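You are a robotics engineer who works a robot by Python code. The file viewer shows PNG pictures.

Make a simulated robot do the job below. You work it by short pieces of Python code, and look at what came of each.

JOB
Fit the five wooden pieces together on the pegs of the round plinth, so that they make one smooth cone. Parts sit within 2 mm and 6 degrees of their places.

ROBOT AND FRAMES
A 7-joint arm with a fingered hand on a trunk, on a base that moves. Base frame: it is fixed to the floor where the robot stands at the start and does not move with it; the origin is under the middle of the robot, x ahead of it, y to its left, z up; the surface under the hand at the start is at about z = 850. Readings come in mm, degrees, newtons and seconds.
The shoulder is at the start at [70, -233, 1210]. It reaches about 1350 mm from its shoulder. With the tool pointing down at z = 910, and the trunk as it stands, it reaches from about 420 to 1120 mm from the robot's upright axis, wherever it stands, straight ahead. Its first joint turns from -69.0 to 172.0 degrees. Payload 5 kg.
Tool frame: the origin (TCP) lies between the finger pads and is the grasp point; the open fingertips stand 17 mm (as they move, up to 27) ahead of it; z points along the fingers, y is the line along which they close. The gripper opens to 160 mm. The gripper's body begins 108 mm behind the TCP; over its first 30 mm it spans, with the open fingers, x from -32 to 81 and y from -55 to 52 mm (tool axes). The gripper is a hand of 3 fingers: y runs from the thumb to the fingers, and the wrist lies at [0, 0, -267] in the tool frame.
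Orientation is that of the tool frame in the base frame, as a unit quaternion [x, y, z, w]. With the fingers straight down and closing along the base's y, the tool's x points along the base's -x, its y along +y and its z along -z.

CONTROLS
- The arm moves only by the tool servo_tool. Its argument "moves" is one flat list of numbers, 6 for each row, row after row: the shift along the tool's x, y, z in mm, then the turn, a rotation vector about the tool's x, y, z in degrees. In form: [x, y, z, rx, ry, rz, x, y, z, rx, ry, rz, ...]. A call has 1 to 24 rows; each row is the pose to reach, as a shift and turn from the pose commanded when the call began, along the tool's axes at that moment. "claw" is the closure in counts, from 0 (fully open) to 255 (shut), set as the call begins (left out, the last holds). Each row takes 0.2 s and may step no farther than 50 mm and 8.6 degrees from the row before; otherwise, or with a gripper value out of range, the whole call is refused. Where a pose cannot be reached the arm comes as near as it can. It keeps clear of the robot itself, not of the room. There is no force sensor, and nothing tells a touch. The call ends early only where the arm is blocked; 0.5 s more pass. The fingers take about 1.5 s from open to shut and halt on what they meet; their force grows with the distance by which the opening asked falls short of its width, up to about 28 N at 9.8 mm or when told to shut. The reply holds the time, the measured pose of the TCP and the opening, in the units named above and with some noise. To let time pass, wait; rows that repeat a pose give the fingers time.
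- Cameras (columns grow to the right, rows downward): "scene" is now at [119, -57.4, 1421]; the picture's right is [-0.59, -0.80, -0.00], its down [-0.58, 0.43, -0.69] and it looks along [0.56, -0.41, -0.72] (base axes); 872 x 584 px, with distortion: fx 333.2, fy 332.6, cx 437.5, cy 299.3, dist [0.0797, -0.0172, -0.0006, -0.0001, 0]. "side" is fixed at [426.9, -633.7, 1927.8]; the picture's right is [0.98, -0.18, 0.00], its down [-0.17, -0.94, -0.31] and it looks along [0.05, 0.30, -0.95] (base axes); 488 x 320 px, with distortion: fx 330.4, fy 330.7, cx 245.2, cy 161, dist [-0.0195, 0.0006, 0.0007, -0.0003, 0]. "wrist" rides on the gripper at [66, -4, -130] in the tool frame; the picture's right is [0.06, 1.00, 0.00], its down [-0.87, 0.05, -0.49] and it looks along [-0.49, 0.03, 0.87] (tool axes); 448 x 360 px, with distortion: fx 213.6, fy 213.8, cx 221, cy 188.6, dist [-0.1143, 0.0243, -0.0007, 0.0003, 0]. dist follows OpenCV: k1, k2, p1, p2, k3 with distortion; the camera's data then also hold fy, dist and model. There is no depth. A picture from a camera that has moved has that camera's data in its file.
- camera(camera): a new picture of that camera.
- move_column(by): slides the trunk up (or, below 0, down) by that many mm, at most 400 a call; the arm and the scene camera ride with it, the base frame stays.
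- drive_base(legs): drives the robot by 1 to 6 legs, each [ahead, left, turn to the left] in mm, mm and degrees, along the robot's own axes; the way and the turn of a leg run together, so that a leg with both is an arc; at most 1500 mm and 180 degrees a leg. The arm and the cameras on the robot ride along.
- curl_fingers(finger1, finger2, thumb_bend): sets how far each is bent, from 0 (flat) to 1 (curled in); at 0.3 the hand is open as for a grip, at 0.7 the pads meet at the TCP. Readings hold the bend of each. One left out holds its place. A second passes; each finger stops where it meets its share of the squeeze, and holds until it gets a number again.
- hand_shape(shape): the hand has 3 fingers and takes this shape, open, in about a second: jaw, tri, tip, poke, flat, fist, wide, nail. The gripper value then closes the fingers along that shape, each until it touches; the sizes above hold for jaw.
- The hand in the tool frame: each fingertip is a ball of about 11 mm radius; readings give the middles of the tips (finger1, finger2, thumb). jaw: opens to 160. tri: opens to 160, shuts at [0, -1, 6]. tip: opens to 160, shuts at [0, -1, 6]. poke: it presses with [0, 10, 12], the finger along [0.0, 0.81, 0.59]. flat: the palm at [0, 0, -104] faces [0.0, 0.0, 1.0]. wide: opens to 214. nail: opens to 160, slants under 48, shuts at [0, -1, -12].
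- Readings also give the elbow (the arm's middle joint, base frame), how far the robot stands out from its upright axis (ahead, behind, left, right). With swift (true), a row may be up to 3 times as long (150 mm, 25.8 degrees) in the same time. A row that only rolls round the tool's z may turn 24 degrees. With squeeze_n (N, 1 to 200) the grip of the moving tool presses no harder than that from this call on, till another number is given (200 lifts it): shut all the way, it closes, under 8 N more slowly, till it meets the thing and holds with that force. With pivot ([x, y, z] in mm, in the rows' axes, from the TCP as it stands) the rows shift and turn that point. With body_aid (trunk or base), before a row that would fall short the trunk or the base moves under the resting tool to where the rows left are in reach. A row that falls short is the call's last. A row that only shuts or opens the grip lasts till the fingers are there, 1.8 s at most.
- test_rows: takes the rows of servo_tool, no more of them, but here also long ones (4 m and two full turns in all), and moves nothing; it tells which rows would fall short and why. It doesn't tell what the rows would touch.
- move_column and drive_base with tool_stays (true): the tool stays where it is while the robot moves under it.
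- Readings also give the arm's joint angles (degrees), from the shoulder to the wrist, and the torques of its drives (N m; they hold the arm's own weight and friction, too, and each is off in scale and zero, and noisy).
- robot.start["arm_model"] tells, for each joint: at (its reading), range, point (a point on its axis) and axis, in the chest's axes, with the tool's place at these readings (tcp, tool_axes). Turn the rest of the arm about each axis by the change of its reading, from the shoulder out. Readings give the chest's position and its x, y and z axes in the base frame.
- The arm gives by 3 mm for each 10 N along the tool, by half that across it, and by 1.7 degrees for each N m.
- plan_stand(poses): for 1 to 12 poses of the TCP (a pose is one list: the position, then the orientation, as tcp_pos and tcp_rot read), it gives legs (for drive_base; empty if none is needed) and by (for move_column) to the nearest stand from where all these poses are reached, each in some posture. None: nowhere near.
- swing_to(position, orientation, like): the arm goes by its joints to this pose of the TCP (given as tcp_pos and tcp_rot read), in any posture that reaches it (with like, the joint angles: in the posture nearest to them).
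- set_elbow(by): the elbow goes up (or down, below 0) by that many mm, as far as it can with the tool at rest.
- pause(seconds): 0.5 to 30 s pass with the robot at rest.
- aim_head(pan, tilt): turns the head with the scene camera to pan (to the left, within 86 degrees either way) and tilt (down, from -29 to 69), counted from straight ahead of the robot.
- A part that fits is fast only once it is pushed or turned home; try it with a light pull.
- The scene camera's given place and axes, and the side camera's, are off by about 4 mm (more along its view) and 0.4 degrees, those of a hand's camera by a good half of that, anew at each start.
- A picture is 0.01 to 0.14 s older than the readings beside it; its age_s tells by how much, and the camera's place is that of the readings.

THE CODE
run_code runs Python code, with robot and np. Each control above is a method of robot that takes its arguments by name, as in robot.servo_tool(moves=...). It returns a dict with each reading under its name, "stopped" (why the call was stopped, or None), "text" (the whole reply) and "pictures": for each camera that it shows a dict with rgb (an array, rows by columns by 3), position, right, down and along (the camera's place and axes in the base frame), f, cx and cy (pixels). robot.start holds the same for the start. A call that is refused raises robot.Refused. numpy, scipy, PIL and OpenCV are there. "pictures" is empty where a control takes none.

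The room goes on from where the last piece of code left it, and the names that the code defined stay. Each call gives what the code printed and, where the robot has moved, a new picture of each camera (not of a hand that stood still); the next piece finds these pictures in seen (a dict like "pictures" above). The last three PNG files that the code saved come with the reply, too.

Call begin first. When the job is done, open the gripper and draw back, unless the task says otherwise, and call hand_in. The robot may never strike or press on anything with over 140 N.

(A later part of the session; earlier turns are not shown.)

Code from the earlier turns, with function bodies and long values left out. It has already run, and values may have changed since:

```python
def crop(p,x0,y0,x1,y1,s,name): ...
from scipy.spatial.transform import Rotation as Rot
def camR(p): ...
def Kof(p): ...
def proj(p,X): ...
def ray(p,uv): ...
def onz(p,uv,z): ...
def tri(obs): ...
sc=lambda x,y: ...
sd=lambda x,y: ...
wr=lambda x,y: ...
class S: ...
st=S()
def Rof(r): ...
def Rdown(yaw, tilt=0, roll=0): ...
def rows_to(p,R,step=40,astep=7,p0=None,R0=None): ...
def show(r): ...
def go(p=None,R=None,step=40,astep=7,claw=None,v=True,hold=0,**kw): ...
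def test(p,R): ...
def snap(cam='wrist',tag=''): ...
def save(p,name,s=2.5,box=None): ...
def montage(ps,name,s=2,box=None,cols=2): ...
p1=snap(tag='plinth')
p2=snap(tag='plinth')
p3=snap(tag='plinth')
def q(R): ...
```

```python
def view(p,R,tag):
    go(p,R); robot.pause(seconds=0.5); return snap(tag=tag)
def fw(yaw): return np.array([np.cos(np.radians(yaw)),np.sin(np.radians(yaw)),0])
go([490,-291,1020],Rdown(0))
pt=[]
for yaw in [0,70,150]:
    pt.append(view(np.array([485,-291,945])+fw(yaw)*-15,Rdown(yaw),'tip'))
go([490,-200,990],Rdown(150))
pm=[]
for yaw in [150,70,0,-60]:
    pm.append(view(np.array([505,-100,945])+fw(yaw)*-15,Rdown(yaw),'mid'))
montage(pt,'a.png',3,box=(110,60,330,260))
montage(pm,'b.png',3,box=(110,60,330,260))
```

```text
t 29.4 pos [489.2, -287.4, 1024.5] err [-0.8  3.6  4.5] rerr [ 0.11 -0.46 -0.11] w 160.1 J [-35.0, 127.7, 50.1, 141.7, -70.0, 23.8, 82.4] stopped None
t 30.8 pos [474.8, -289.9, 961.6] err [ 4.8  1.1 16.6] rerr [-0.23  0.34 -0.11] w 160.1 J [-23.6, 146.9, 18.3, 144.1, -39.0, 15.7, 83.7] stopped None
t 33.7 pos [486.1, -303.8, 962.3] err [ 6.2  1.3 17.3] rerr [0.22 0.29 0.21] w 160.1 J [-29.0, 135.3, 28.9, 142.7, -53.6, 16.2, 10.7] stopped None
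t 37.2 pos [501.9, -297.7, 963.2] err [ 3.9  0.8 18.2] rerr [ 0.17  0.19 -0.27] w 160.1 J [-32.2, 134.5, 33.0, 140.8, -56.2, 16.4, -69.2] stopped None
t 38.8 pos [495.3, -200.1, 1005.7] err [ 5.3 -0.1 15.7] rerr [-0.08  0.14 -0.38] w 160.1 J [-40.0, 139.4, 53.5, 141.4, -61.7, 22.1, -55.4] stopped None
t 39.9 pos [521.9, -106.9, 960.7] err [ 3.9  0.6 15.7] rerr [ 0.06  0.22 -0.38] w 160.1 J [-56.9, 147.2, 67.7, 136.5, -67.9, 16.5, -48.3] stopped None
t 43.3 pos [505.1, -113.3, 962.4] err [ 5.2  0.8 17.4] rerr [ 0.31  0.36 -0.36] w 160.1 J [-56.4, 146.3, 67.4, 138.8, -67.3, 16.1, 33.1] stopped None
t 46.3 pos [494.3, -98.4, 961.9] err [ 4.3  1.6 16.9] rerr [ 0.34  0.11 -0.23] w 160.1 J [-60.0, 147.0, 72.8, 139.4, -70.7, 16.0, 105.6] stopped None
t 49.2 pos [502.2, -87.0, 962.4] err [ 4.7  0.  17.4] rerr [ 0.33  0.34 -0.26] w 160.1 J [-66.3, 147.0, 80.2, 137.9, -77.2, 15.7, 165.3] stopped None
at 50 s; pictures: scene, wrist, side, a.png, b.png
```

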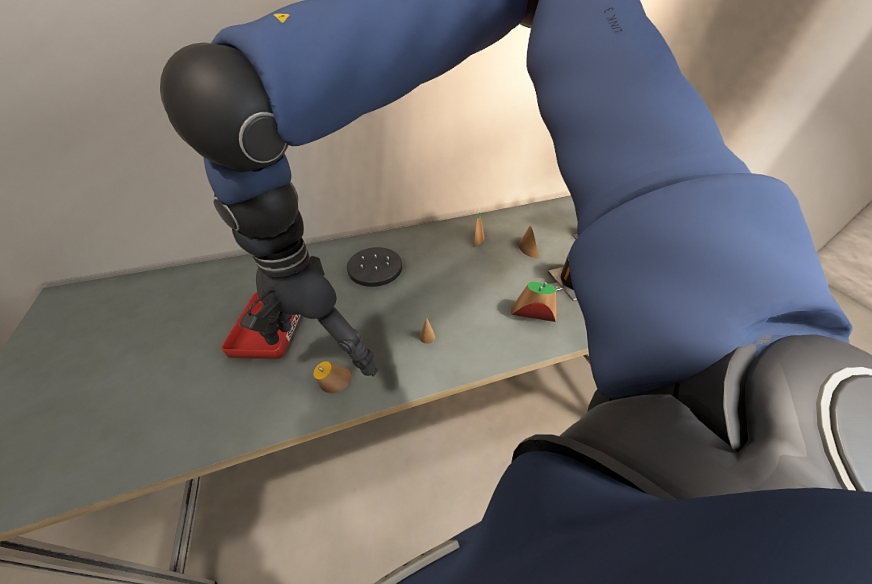

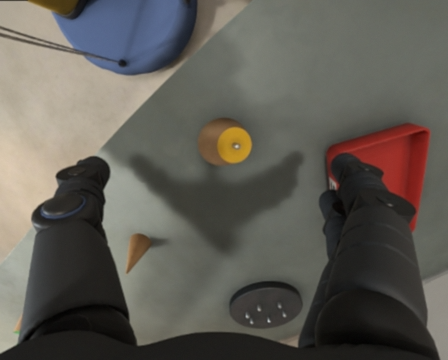

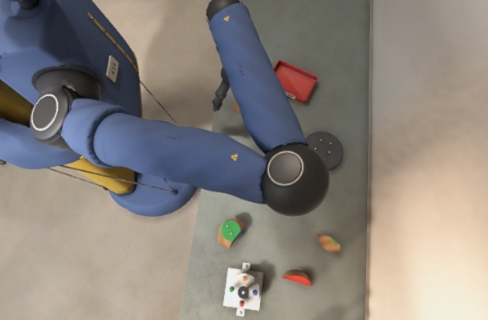

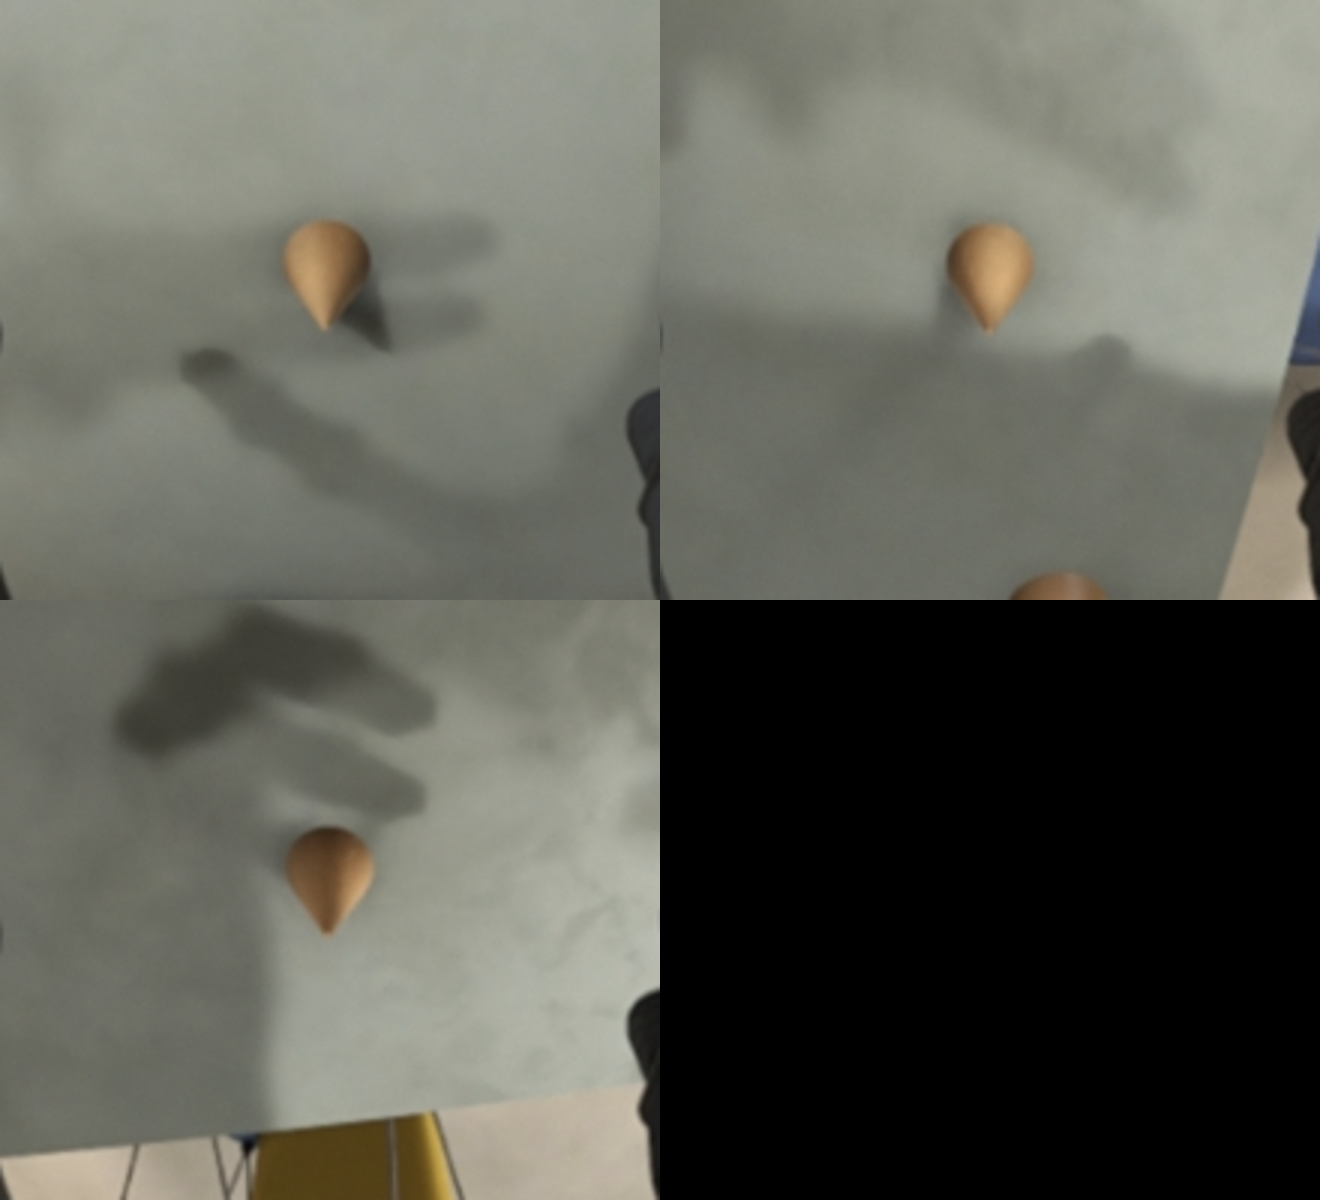

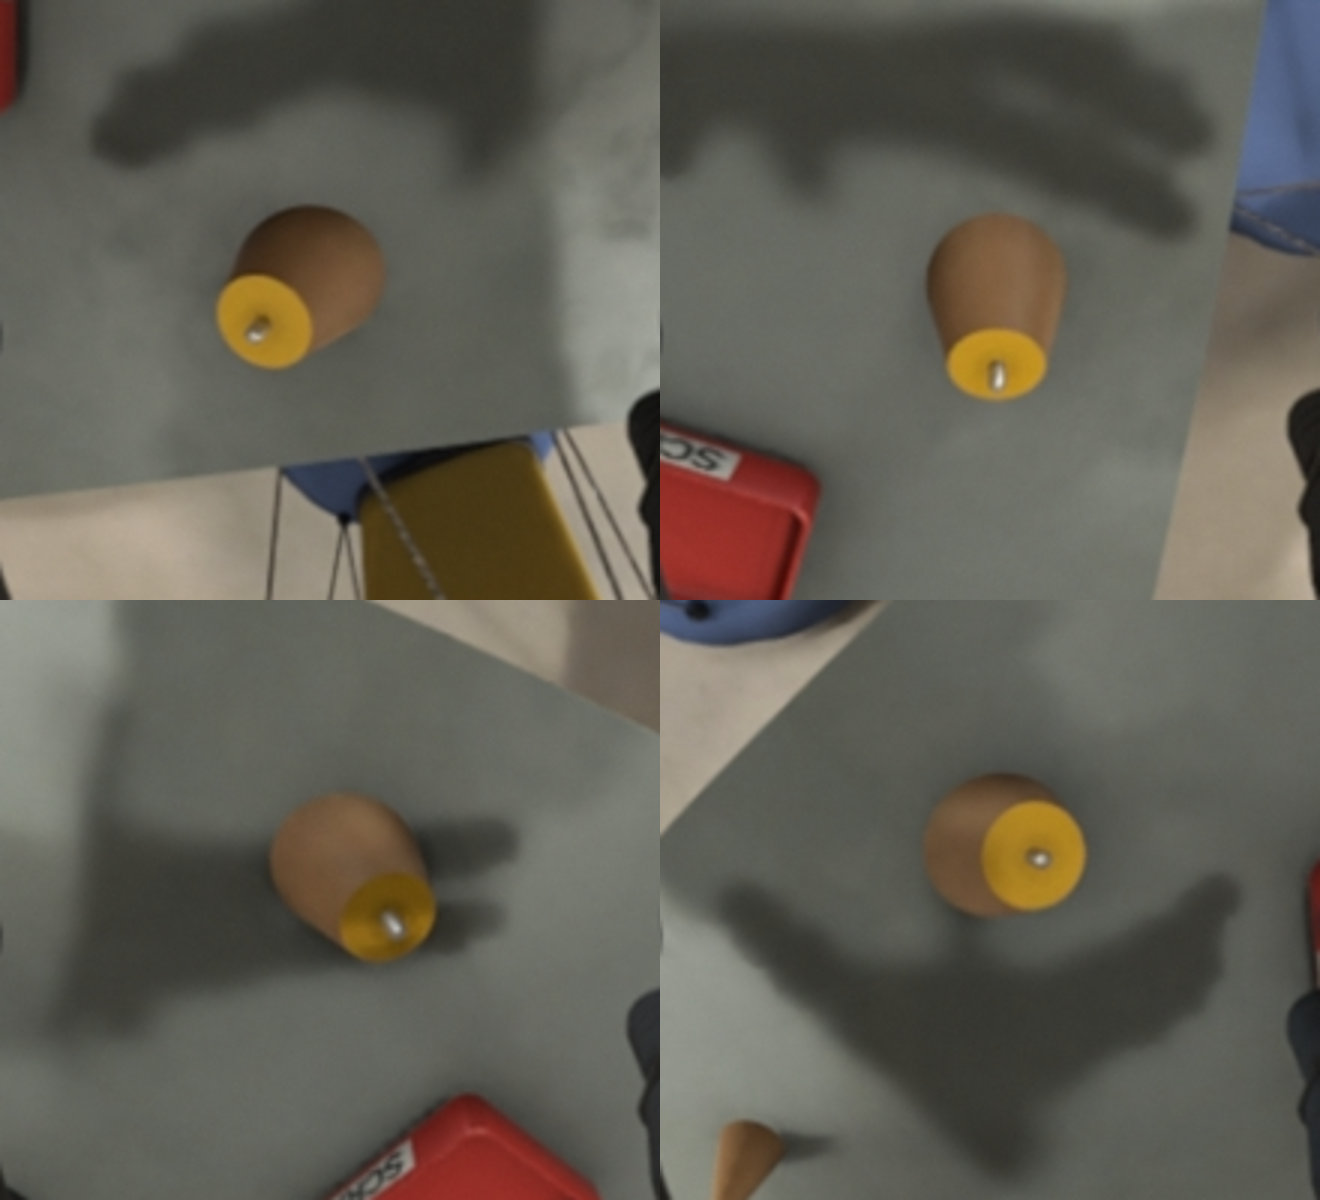

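```python
def sync(r=None):
    r=r or st.last; st.last=r; st.cp=np.array(r['tcp_pos'],float); st.cR=Rof(r)
sync()
go([520,-150,1000],Rdown(0))
r=robot.move_column(by=220); sync(r); print(r['text'])
r=go([520,-300,1050],Rdown(0)); print(r['text'])
```

```text
t 52.0 pos [522.8, -149.4, 999.9] err [ 2.8  0.6 -0.1] rerr [ 0.   -0.    0.11] w 160.1 J [-49.6, 142.8, 63.7, 137.5, -66.8, 20.8, 97.1] stopped None
t: 55.0
tcp_pos: [520.1, -150.1, 1219.8]
tcp_rot: [0.001, 1.0, 0.0, 0.001]
grip_width: 160.1
shape: jaw
bend: [0.3, 0.3, 0.3]
fingertips: [[15.2, 89.6, 5.6], [-14.7, 90.2, 5.7], [0.0, -91.5, 4.5]]
joint angles: [-49.1, 143.0, 63.6, 137.6, -66.6, 21.2, 97.5]
joint torques: [51.46, 9.24, 15.49, -5.23, 0.15, 0.05, -0.09]
elbow: [434.9, -546.3, 1720.0]
trunk travel left (down, up): [-820.0, 120.0]
robot x, y, heading: [-4.8, -0.6, -0.1]
stands out: [574.0, 280.0, 280.0, 645.0]
chest position: [5.7, -5.6, 1426.8]
chest axes: [[1.0, 0.0, -0.0037], [0.0, 1.0, 0.0039], [0.0037, -0.0039, 1.0]]
head pan, tilt: [-36.4, 45.7]
t 56.8 pos [521.0, -298.1, 1052.6] err [1.  1.9 2.6] rerr [-0.11  0.    0.23] w 160.1 J [-55.3, 130.5, 41.7, 137.1, -60.9, 0.5, 78.1] stopped None
t: 56.8
tcp_pos: [521.0, -298.1, 1052.6]
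tcp_rot: [-0.002, 1.0, -0.001, 0.0]
grip_width: 160.1
shape: jaw
bend: [0.3, 0.3, 0.3]
fingertips: [[15.2, 89.6, 5.6], [-14.7, 90.2, 5.7], [0.0, -91.5, 4.5]]
joint angles: [-55.3, 130.5, 41.7, 137.1, -60.9, 0.5, 78.1]
joint torques: [50.1, 13.28, 16.18, 0.39, 0.01, -0.14, -0.2]
elbow: [397.9, -643.3, 1624.1]
joints allow a turn about the tool's z of: [90.0, -250.0]
trunk travel left (down, up): [-820.0, 120.0]
robot x, y, heading: [-4.8, -0.6, -0.1]
stands out: [580.0, 280.0, 280.0, 748.0]
chest position: [6.0, -6.4, 1430.1]
chest axes: [[1.0, 0.0, -0.0035], [0.0, 1.0, 0.0044], [0.0035, -0.0044, 1.0]]
head pan, tilt: [-36.4, 45.7]
at 57 s; pictures: scene, wrist, side
```

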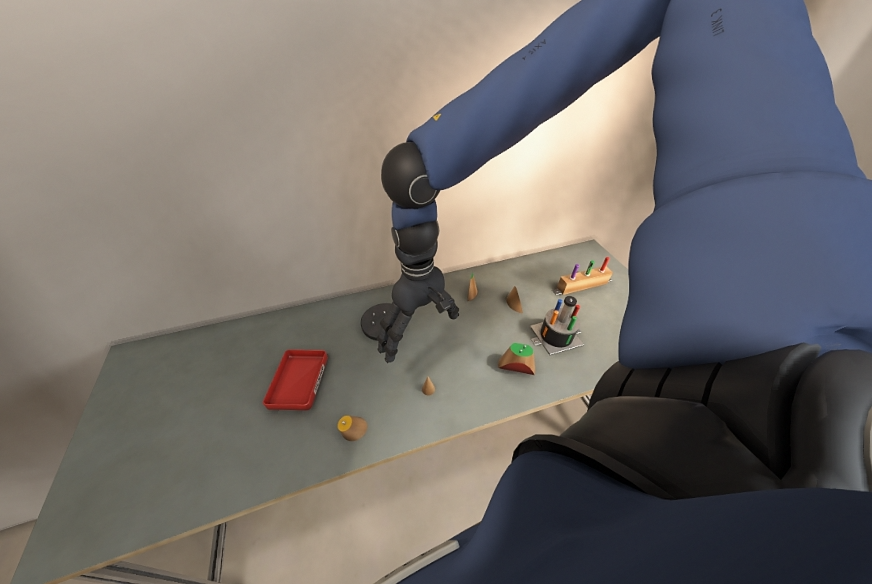

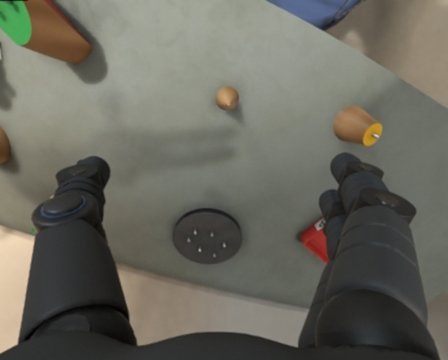

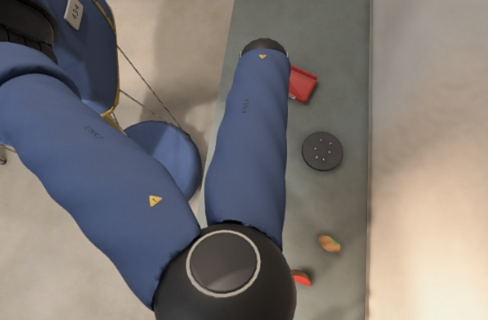

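```python
_go=go
def go(p=None,R=None,step=40,astep=7,claw=None,v=True,hold=0,**kw):
    p=st.cp.copy() if p is None else np.array(p,float); R=st.cR.copy() if R is None else R
    while True:
        d,rv,n=rows_to(p,R,step,astep); m=min(n,24-hold)
        rows=[np.r_[d,rv]*(i+1)/n for i in range(m)]; rows+= [rows[-1]]*hold
        a=dict(kw)
        if claw is not None: a['claw']=claw
        r=robot.servo_tool(moves=[float(x) for x in np.ravel(rows)],**a); st.last=r
        st.cp=st.cp+st.cR@rows[-1][:3]; st.cR=st.cR@Rot.from_rotvec(rows[-1][3:],degrees=True).as_matrix()
        if r['stopped'] or not r['text'].startswith('t:') or np.linalg.norm(st.cp-r['tcp_pos'])>9:
            print('ODD',st.cp,r['text']); sync(r); raise RuntimeError('stopped')
        if m==n: break
    if v: show(r)
    return r
go([420,-500,1050],Rdown(0))
pc=[]
for yaw in [-60,0,70,130,180,235]:
    pc.append(view(np.array([400,-520,990])+fw(yaw)*-5,Rdown(yaw),'core'))
montage(pc,'a.png',3,box=(110,50,330,250),cols=3)
```

```text
t 59.5 pos [421.1, -500.3, 1053.1] err [ 1.1 -0.3  3.1] rerr [-0.11  0.    0.23] w 160.1 J [-23.5, 93.8, 16.3, 138.4, -82.9, -3.5, 49.2] stopped None
t 61.9 pos [398.7, -515.1, 991.5] err [1.2 0.6 1.5] rerr [-0.11 -0.2   0.25] w 160.1 J [-34.4, 86.7, 22.6, 136.7, -83.9, -10.9, 104.3] stopped None
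t 64.5 pos [396.8, -521.2, 992.3] err [ 1.8 -1.2  2.3] rerr [-0.11 -0.11  0.46] w 160.1 J [-47.8, 86.6, 36.2, 136.7, -83.8, -10.5, 43.5] stopped None
t 67.4 pos [400.3, -524.0, 991.3] err [2.  0.7 1.3] rerr [-0.23  0.12  0.62] w 160.1 J [-47.1, 86.9, 34.9, 135.9, -83.4, -10.6, -27.3] stopped None
t 70.1 pos [406.0, -524.4, 991.2] err [ 2.8 -0.6  1.2] rerr [-0.1  -0.21  0.31] w 160.1 J [-44.5, 87.5, 32.3, 135.4, -82.9, -10.4, -87.0] stopped None
t 72.6 pos [407.5, -520.3, 991.3] err [ 2.5 -0.3  1.3] rerr [-0.23 -0.34  0.11] w 160.1 J [-45.3, 88.0, 32.4, 135.8, -82.0, -11.0, -136.4] stopped None
t 74.6 pos [406.7, -516.5, 991.5] err [ 3.8 -0.6  1.5] rerr [ -0.31  -0.16 -18.89] w 160.1 J [-44.0, 88.8, 30.5, 136.0, -81.5, -10.7, -171.6] stopped None
at 75 s; pictures: scene, wrist, side, a.png
```

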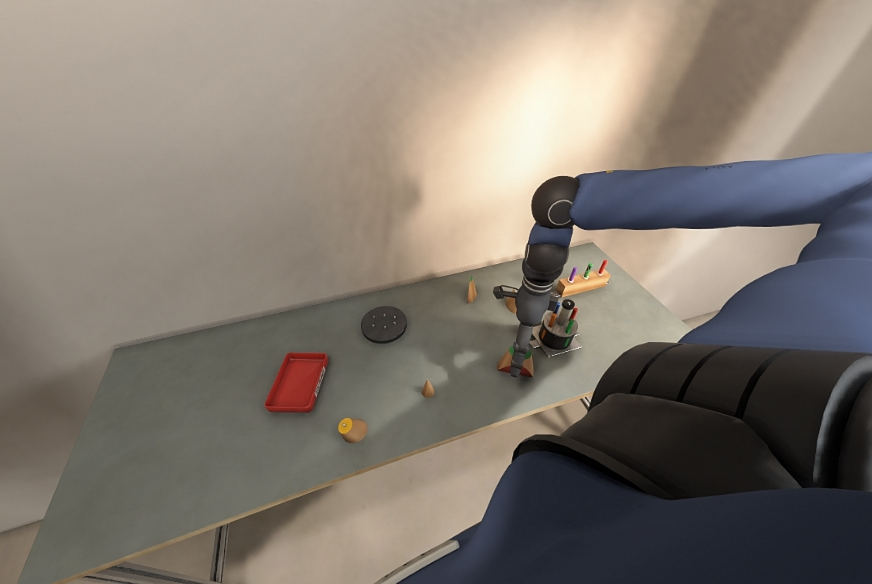

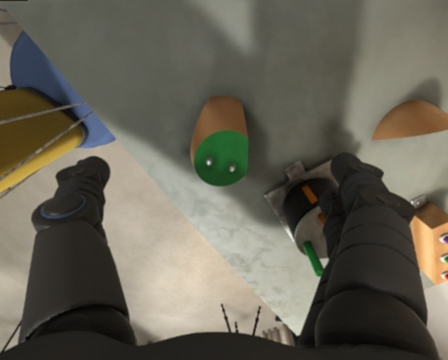

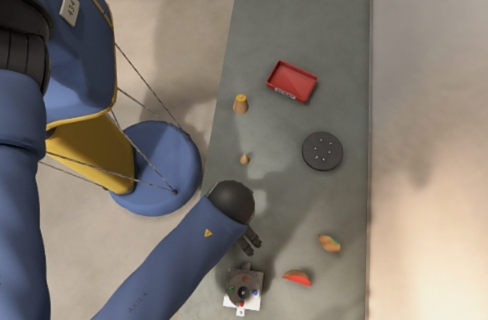

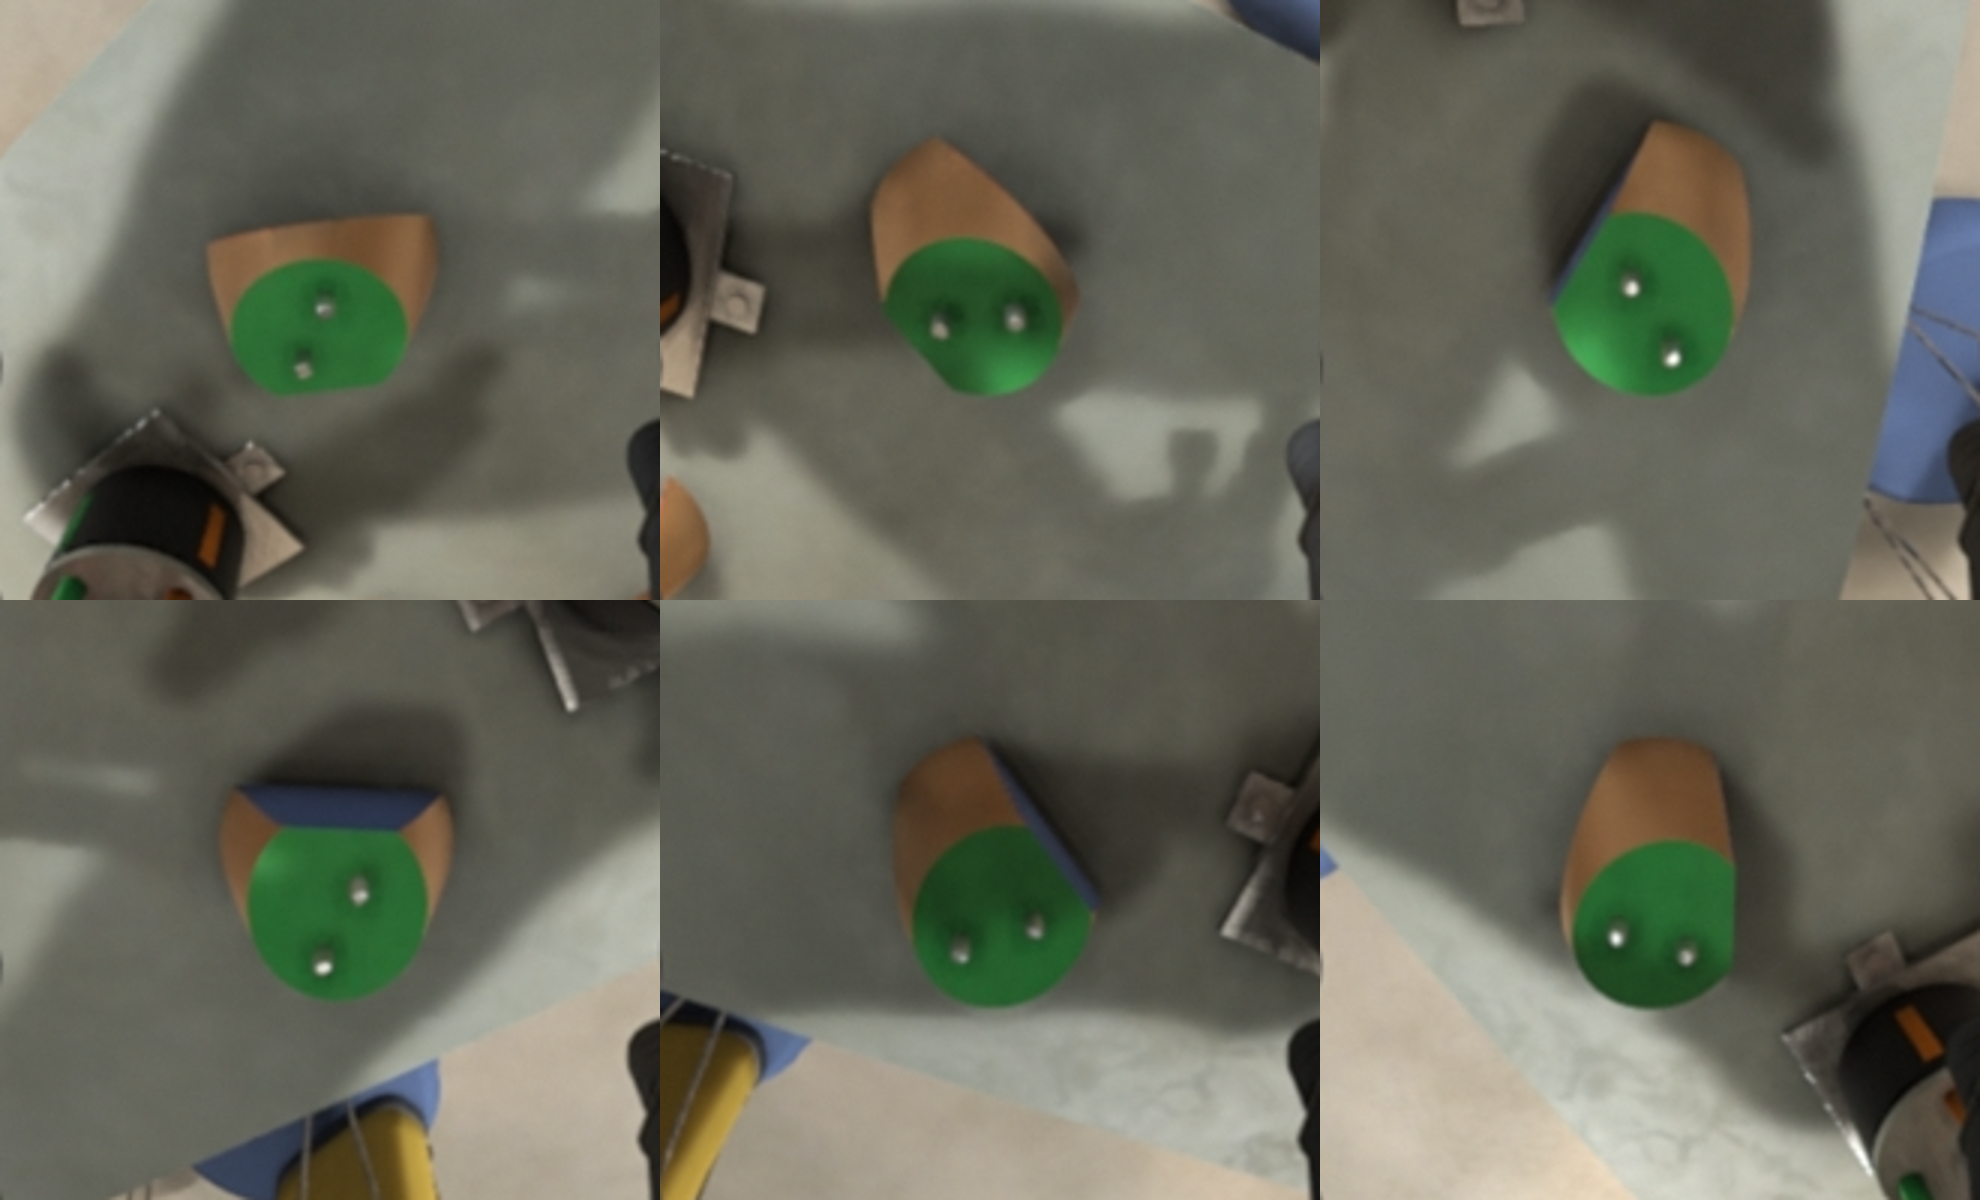

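```python
sync()
go([440,-500,1050],Rdown(170))
go([580,-660,1050],Rdown(150))
pr=[]
for yaw in [150,70,0,-80]:
    pr.append(view(np.array([580,-695,965])+fw(yaw)*-0,Rdown(yaw),'red'))
go([630,-660,990],Rdown(-80))
pb=[]
for yaw in [-80,0,70,150]:
    pb.append(view(np.array([690,-618,970])+fw(yaw)*-0,Rdown(yaw),'blue'))
montage(pr,'a.png',3,box=(110,50,330,250))
montage(pb,'b.png',3,box=(110,50,330,250))
```

```text
t 76.9 pos [439.1, -500.7, 1049.9] err [-0.9 -0.7 -0.1] rerr [-0.08  0.35 -0.21] w 160.1 J [-39.2, 95.3, 31.6, 136.3, -82.0, -2.8, -120.7] stopped None
t 78.6 pos [577.7, -661.8, 1050.1] err [-2.3 -1.8  0.1] rerr [ 0.28  0.16 -0.02] w 160.1 J [-34.8, 104.9, 18.9, 108.0, -70.5, 6.5, -124.0] stopped None
t 79.8 pos [577.8, -695.9, 965.4] err [-2.2 -0.9  0.4] rerr [ 0.17  0.19 -0.02] w 160.1 J [-44.2, 105.7, 17.6, 102.9, -60.7, 5.0, -127.4] stopped None
t 83.1 pos [578.7, -696.8, 965.3] err [-1.3 -1.8  0.3] rerr [ 0.35  0.1  -0.36] w 160.1 J [-46.9, 103.3, 23.4, 102.6, -64.4, 3.7, -48.4] stopped None
t 86.1 pos [578.9, -695.5, 965.1] err [-1.1 -0.5  0.1] rerr [ 0.11  0.23 -0.57] w 160.1 J [-49.6, 102.9, 26.3, 102.2, -65.0, 2.9, 21.6] stopped None
t 89.3 pos [578.5, -695.1, 965.2] err [-1.5 -0.1  0.2] rerr [ 0.15  0.18 -0.27] w 160.1 J [-47.8, 103.3, 24.3, 102.5, -64.7, 3.4, 101.6] stopped None
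t 90.7 pos [629.6, -660.9, 988.4] err [-0.4 -0.9 -1.6] rerr [ 0.05  0.41 -0.02] w 160.1 J [-50.3, 111.6, 24.7, 101.3, -60.7, 8.0, 107.1] stopped None
t 91.5 pos [688.5, -620.1, 969.4] err [-1.5 -2.1 -0.6] rerr [ 0.1   0.66 -0.18] w 160.1 J [-56.8, 121.2, 24.9, 97.6, -52.8, 11.8, 113.2] stopped None
t 95.0 pos [689.5, -620.9, 970.8] err [-0.5 -2.9  0.8] rerr [ 0.   -0.11 -0.23] w 160.1 J [-51.9, 128.5, 11.6, 98.9, -41.0, 15.5, 38.5] stopped None
t 97.9 pos [689.0, -619.3, 970.5] err [-1.  -1.3  0.5] rerr [-0.09 -0.07  0.05] w 160.1 J [-50.7, 135.3, 2.5, 99.7, -30.5, 18.0, -26.6] stopped None
t 101.3 pos [689.2, -619.5, 970.3] err [-0.8 -1.5  0.3] rerr [-0.11  0.03 -0.38] w 160.1 J [-50.6, 135.1, 2.7, 99.6, -30.8, 18.2, -106.5] stopped None
at 102 s; pictures: scene, wrist, side, a.png, b.png
```

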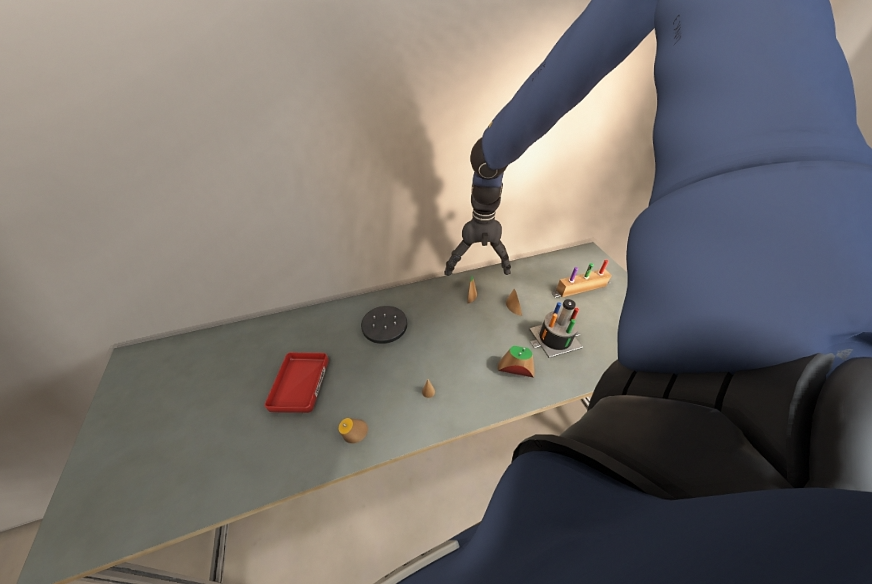

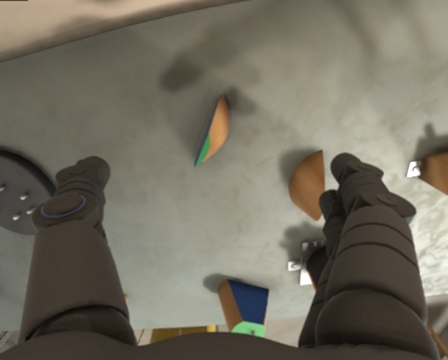

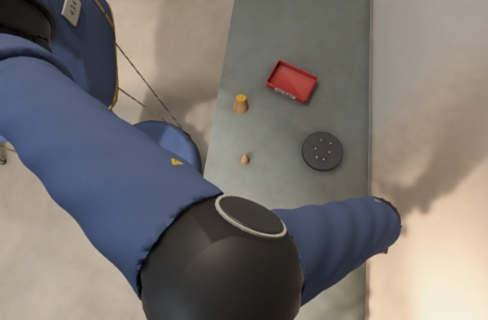

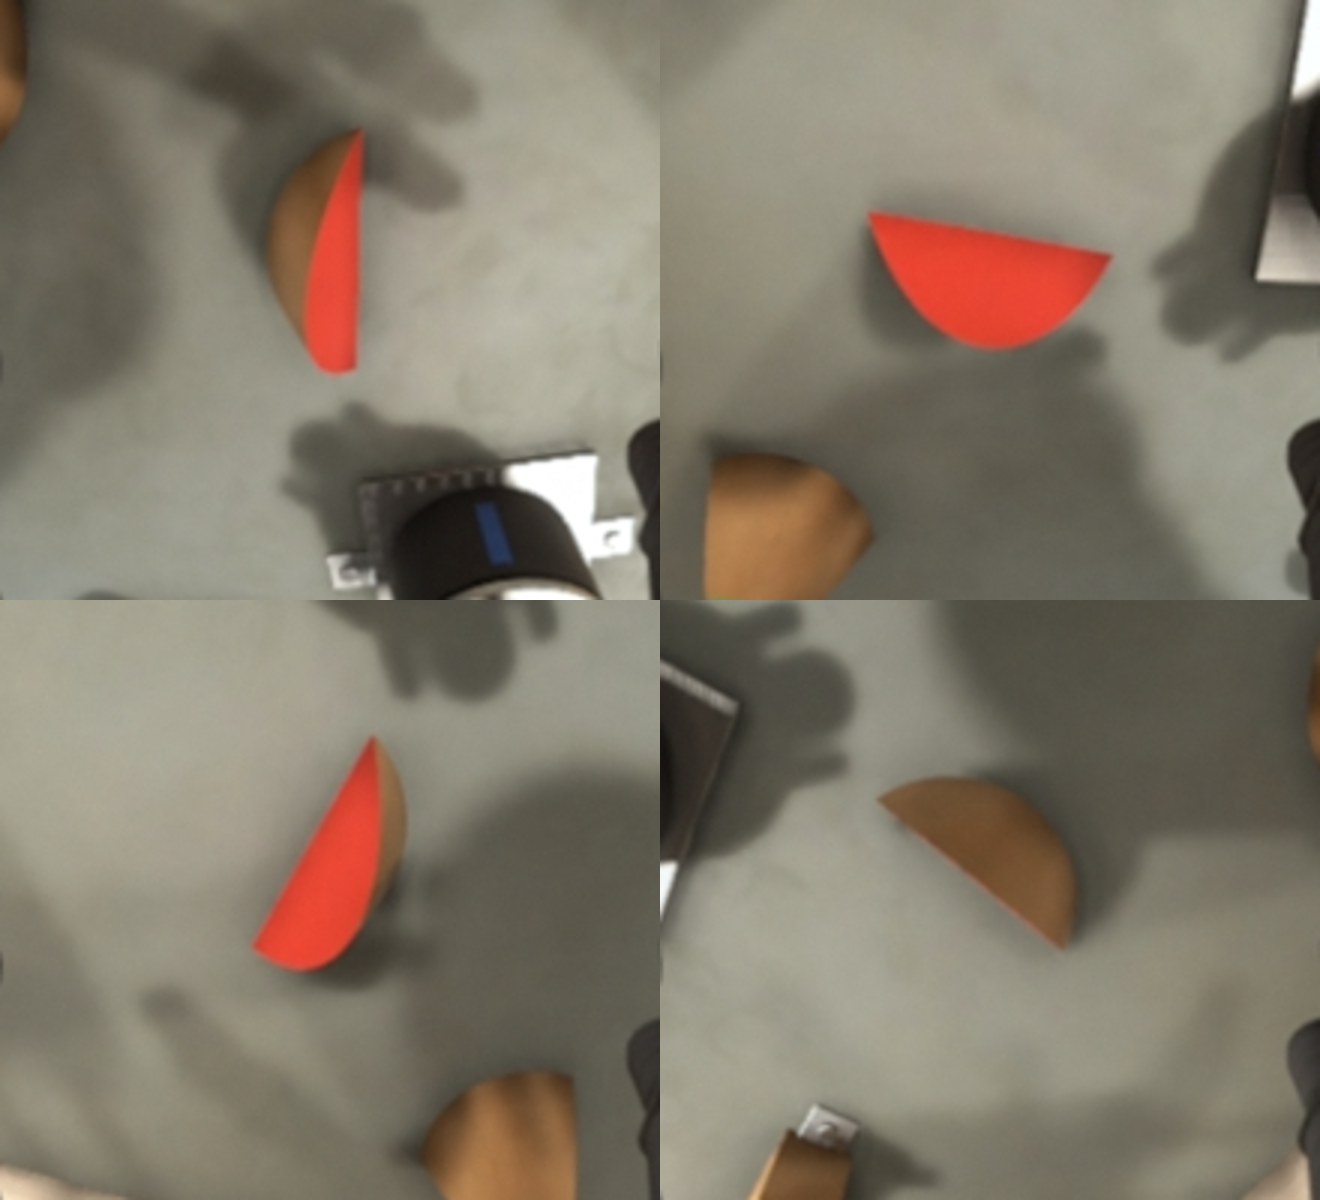

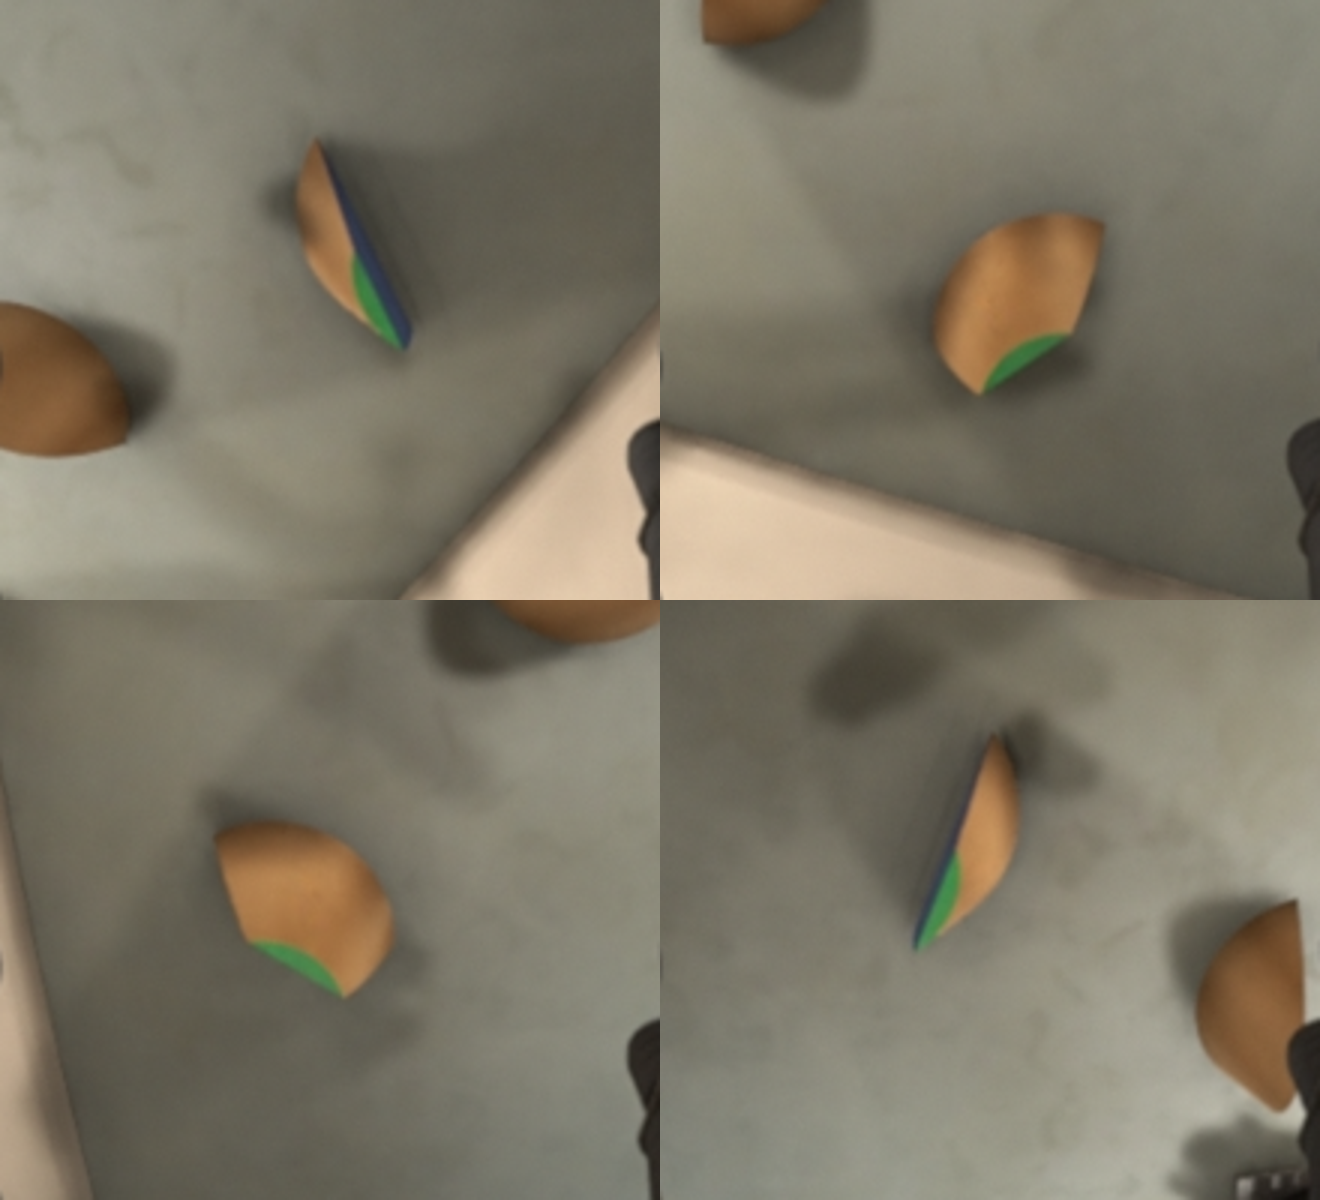

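```python
def mp(x,y,x0=110,y0=50,s=3,w=660,h=600): return (x0+((x%w)+.5)/s-.5,y0+((y%h)+.5)/s-.5)
def T(name,ps,pts,**k):
    X,e=tri([(ps[i],mp(*uv,**k)) for i,uv in pts.items()]); print(name,X,np.array(e).tolist()); return X
cR1=T('core red1',pc,{0:(208,244),1:(939,138)})
cR2=T('core red2',pc,{0:(431,215),5:(1616,746)})
cB1=T('core blue1',pc,{2:(1654,122),3:(443,793)})
cB2=T('core blue2',pc,{3:(238,787),4:(984,738),5:(1716,753)})
cG1=T('core g1',pc,{0:(278,395),1:(884,308),2:(1612,214),3:(401,830),4:(1095,912),5:(1731,968)})
cG2=T('core g2',pc,{0:(383,384),1:(951,387),2:(1555,311),3:(283,826),4:(1027,828),5:(1735,860)})
cP1=T('core p1',pc,{0:(325,307),1:(1016,320),2:(1672,357),3:(323,966),4:(961,951),5:(1617,937)})
cP2=T('core p2',pc,{0:(303,369),1:(939,329),2:(1631,288),3:(359,893),4:(1035,928),5:(1687,956)})
r1=T('red1',pr,{0:(363,127),1:(868,211),2:(252,947),3:(1065,950)})
r2=T('red2',pr,{0:(356,367),1:(1112,256),2:(374,735),3:(877,800)})
b1=T('blue1',pb,{0:(319,138),1:(1105,223)})
b2=T('blue2',pb,{2:(215,838),3:(996,733)})
bg1=T('blueg1',pb,{0:(355,255),1:(1073,334),2:(345,997),3:(918,950)})
bg2=T('blueg2',pb,{0:(404,349),1:(981,394),2:(248,941),3:(955,851)})
ta=T('tip',pt,{0:(325,332),1:(989,334),2:(328,935)},y0=60)
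my=T('mid yellow',pm,{0:(264,321),1:(996,364),2:(388,917),3:(1034,855)},y0=60)
mpeg=T('mid peg',pm,{0:(255,334),1:(997,383),2:(395,928),3:(1040,858)},y0=60)
pp=[st.pics[i] for i in (1,2,3)]
pts=[{0:(385,269),1:(1265,322),2:(451,976)},{0:(453,279),1:(1312,281),2:(484,1031)},{0:(502,335),1:(1393,280),2:(470,1100)},{0:(460,383),1:(1406,344),2:(404,1105)},{0:(403,357),1:(1346,368),2:(386,1049)},{0:(359,309),1:(1280,366),2:(398,982)}]
pegs0=np.array([T('peg',pp,d,x0=0,y0=0,s=2,w=896,h=720) for d in pts])
```

```text
core red1 [ 357.44 -542.87  864.16] [[0.4, 0.6], [0.4, -0.7]]
core red2 [ 425.59 -482.46  859.8 ] [[0.6, -0.6], [0.6, 0.7]]
core blue1 [ 387.48 -568.95  855.38] [[0.5, 0.9], [0.5, -0.8]]
core blue2 [ 448.13 -513.55  859.68] [[0.5, 0.2], [-0.7, -0.7], [0.4, 0.5]]
core g1 [ 404.04 -553.29  927.38] [[1.3, -0.4], [1.2, 0.6], [1.6, -0.0], [1.8, 0.2], [0.4, -0.2], [1.6, 0.0]]
core g2 [ 430.66 -529.79  928.18] [[1.0, -0.5], [2.3, 0.9], [1.4, -0.2], [1.8, 0.2], [1.0, -1.7], [1.3, 1.4]]
core p1 [ 396.81 -512.1   948.65] [[2.1, 0.5], [1.8, 0.2], [2.2, 0.5], [2.1, -0.4], [0.8, 0.2], [1.8, -0.7]]
core p2 [ 403.18 -533.94  942.89] [[2.0, 0.0], [2.0, 0.0], [2.0, 0.4], [2.1, 0.0], [1.3, 0.1], [2.0, -0.3]]
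red1 [ 616.16 -725.18  857.01] [[2.2, -1.4], [0.5, 1.1], [1.5, -0.1], [-0.0, 0.3]]
red2 [ 534.47 -683.64  857.08] [[2.0, -0.6], [0.5, 0.7], [1.2, 0.2], [0.7, -0.2]]
blue1 [ 674.08 -578.37  855.42] [[0.1, 0.1], [0.1, -0.1]]
blue2 [ 728.62 -640.41  862.71] [[0.1, 0.1], [0.1, -0.1]]
blueg1 [ 691.26 -596.93  929.29] [[1.5, -0.5], [-0.1, 0.8], [1.2, -0.5], [0.9, 0.3]]
blueg2 [ 712.27 -621.19  928.45] [[1.6, 0.6], [1.2, 0.6], [2.3, -0.0], [1.9, -1.1]]
tip [ 489.86 -290.1   916.42] [[1.2, 0.2], [-0.4, -0.2], [1.1, 0.0]]
mid yellow [513.01 -77.46 893.51] [[1.3, 0.1], [0.6, -0.4], [0.8, 0.1], [1.5, 0.4]]
mid peg [513.25 -75.35 902.35] [[1.5, 0.2], [0.7, -0.9], [1.3, 0.4], [1.7, 0.6]]
peg [ 726.66 -331.79  875.13] [[1.2, 0.0], [0.5, 1.3], [0.6, -1.3]]
peg [ 729.66 -301.21  874.54] [[0.5, -0.1], [0.7, 1.0], [0.7, -0.8]]
peg [ 755.83 -275.24  875.7 ] [[0.5, 0.1], [0.6, 1.1], [0.7, -0.9]]
peg [ 784.4  -293.12  875.23] [[0.9, 0.1], [0.6, 1.4], [0.7, -1.3]]
peg [ 771.43 -322.69  875.86] [[1.1, 0.8], [0.2, 0.9], [0.7, -1.6]]
peg [ 746.41 -344.03  876.98] [[1.0, 0.5], [0.4, 0.9], [0.8, -1.5]]
at 102 s; pictures: none, as the robot has not moved
```

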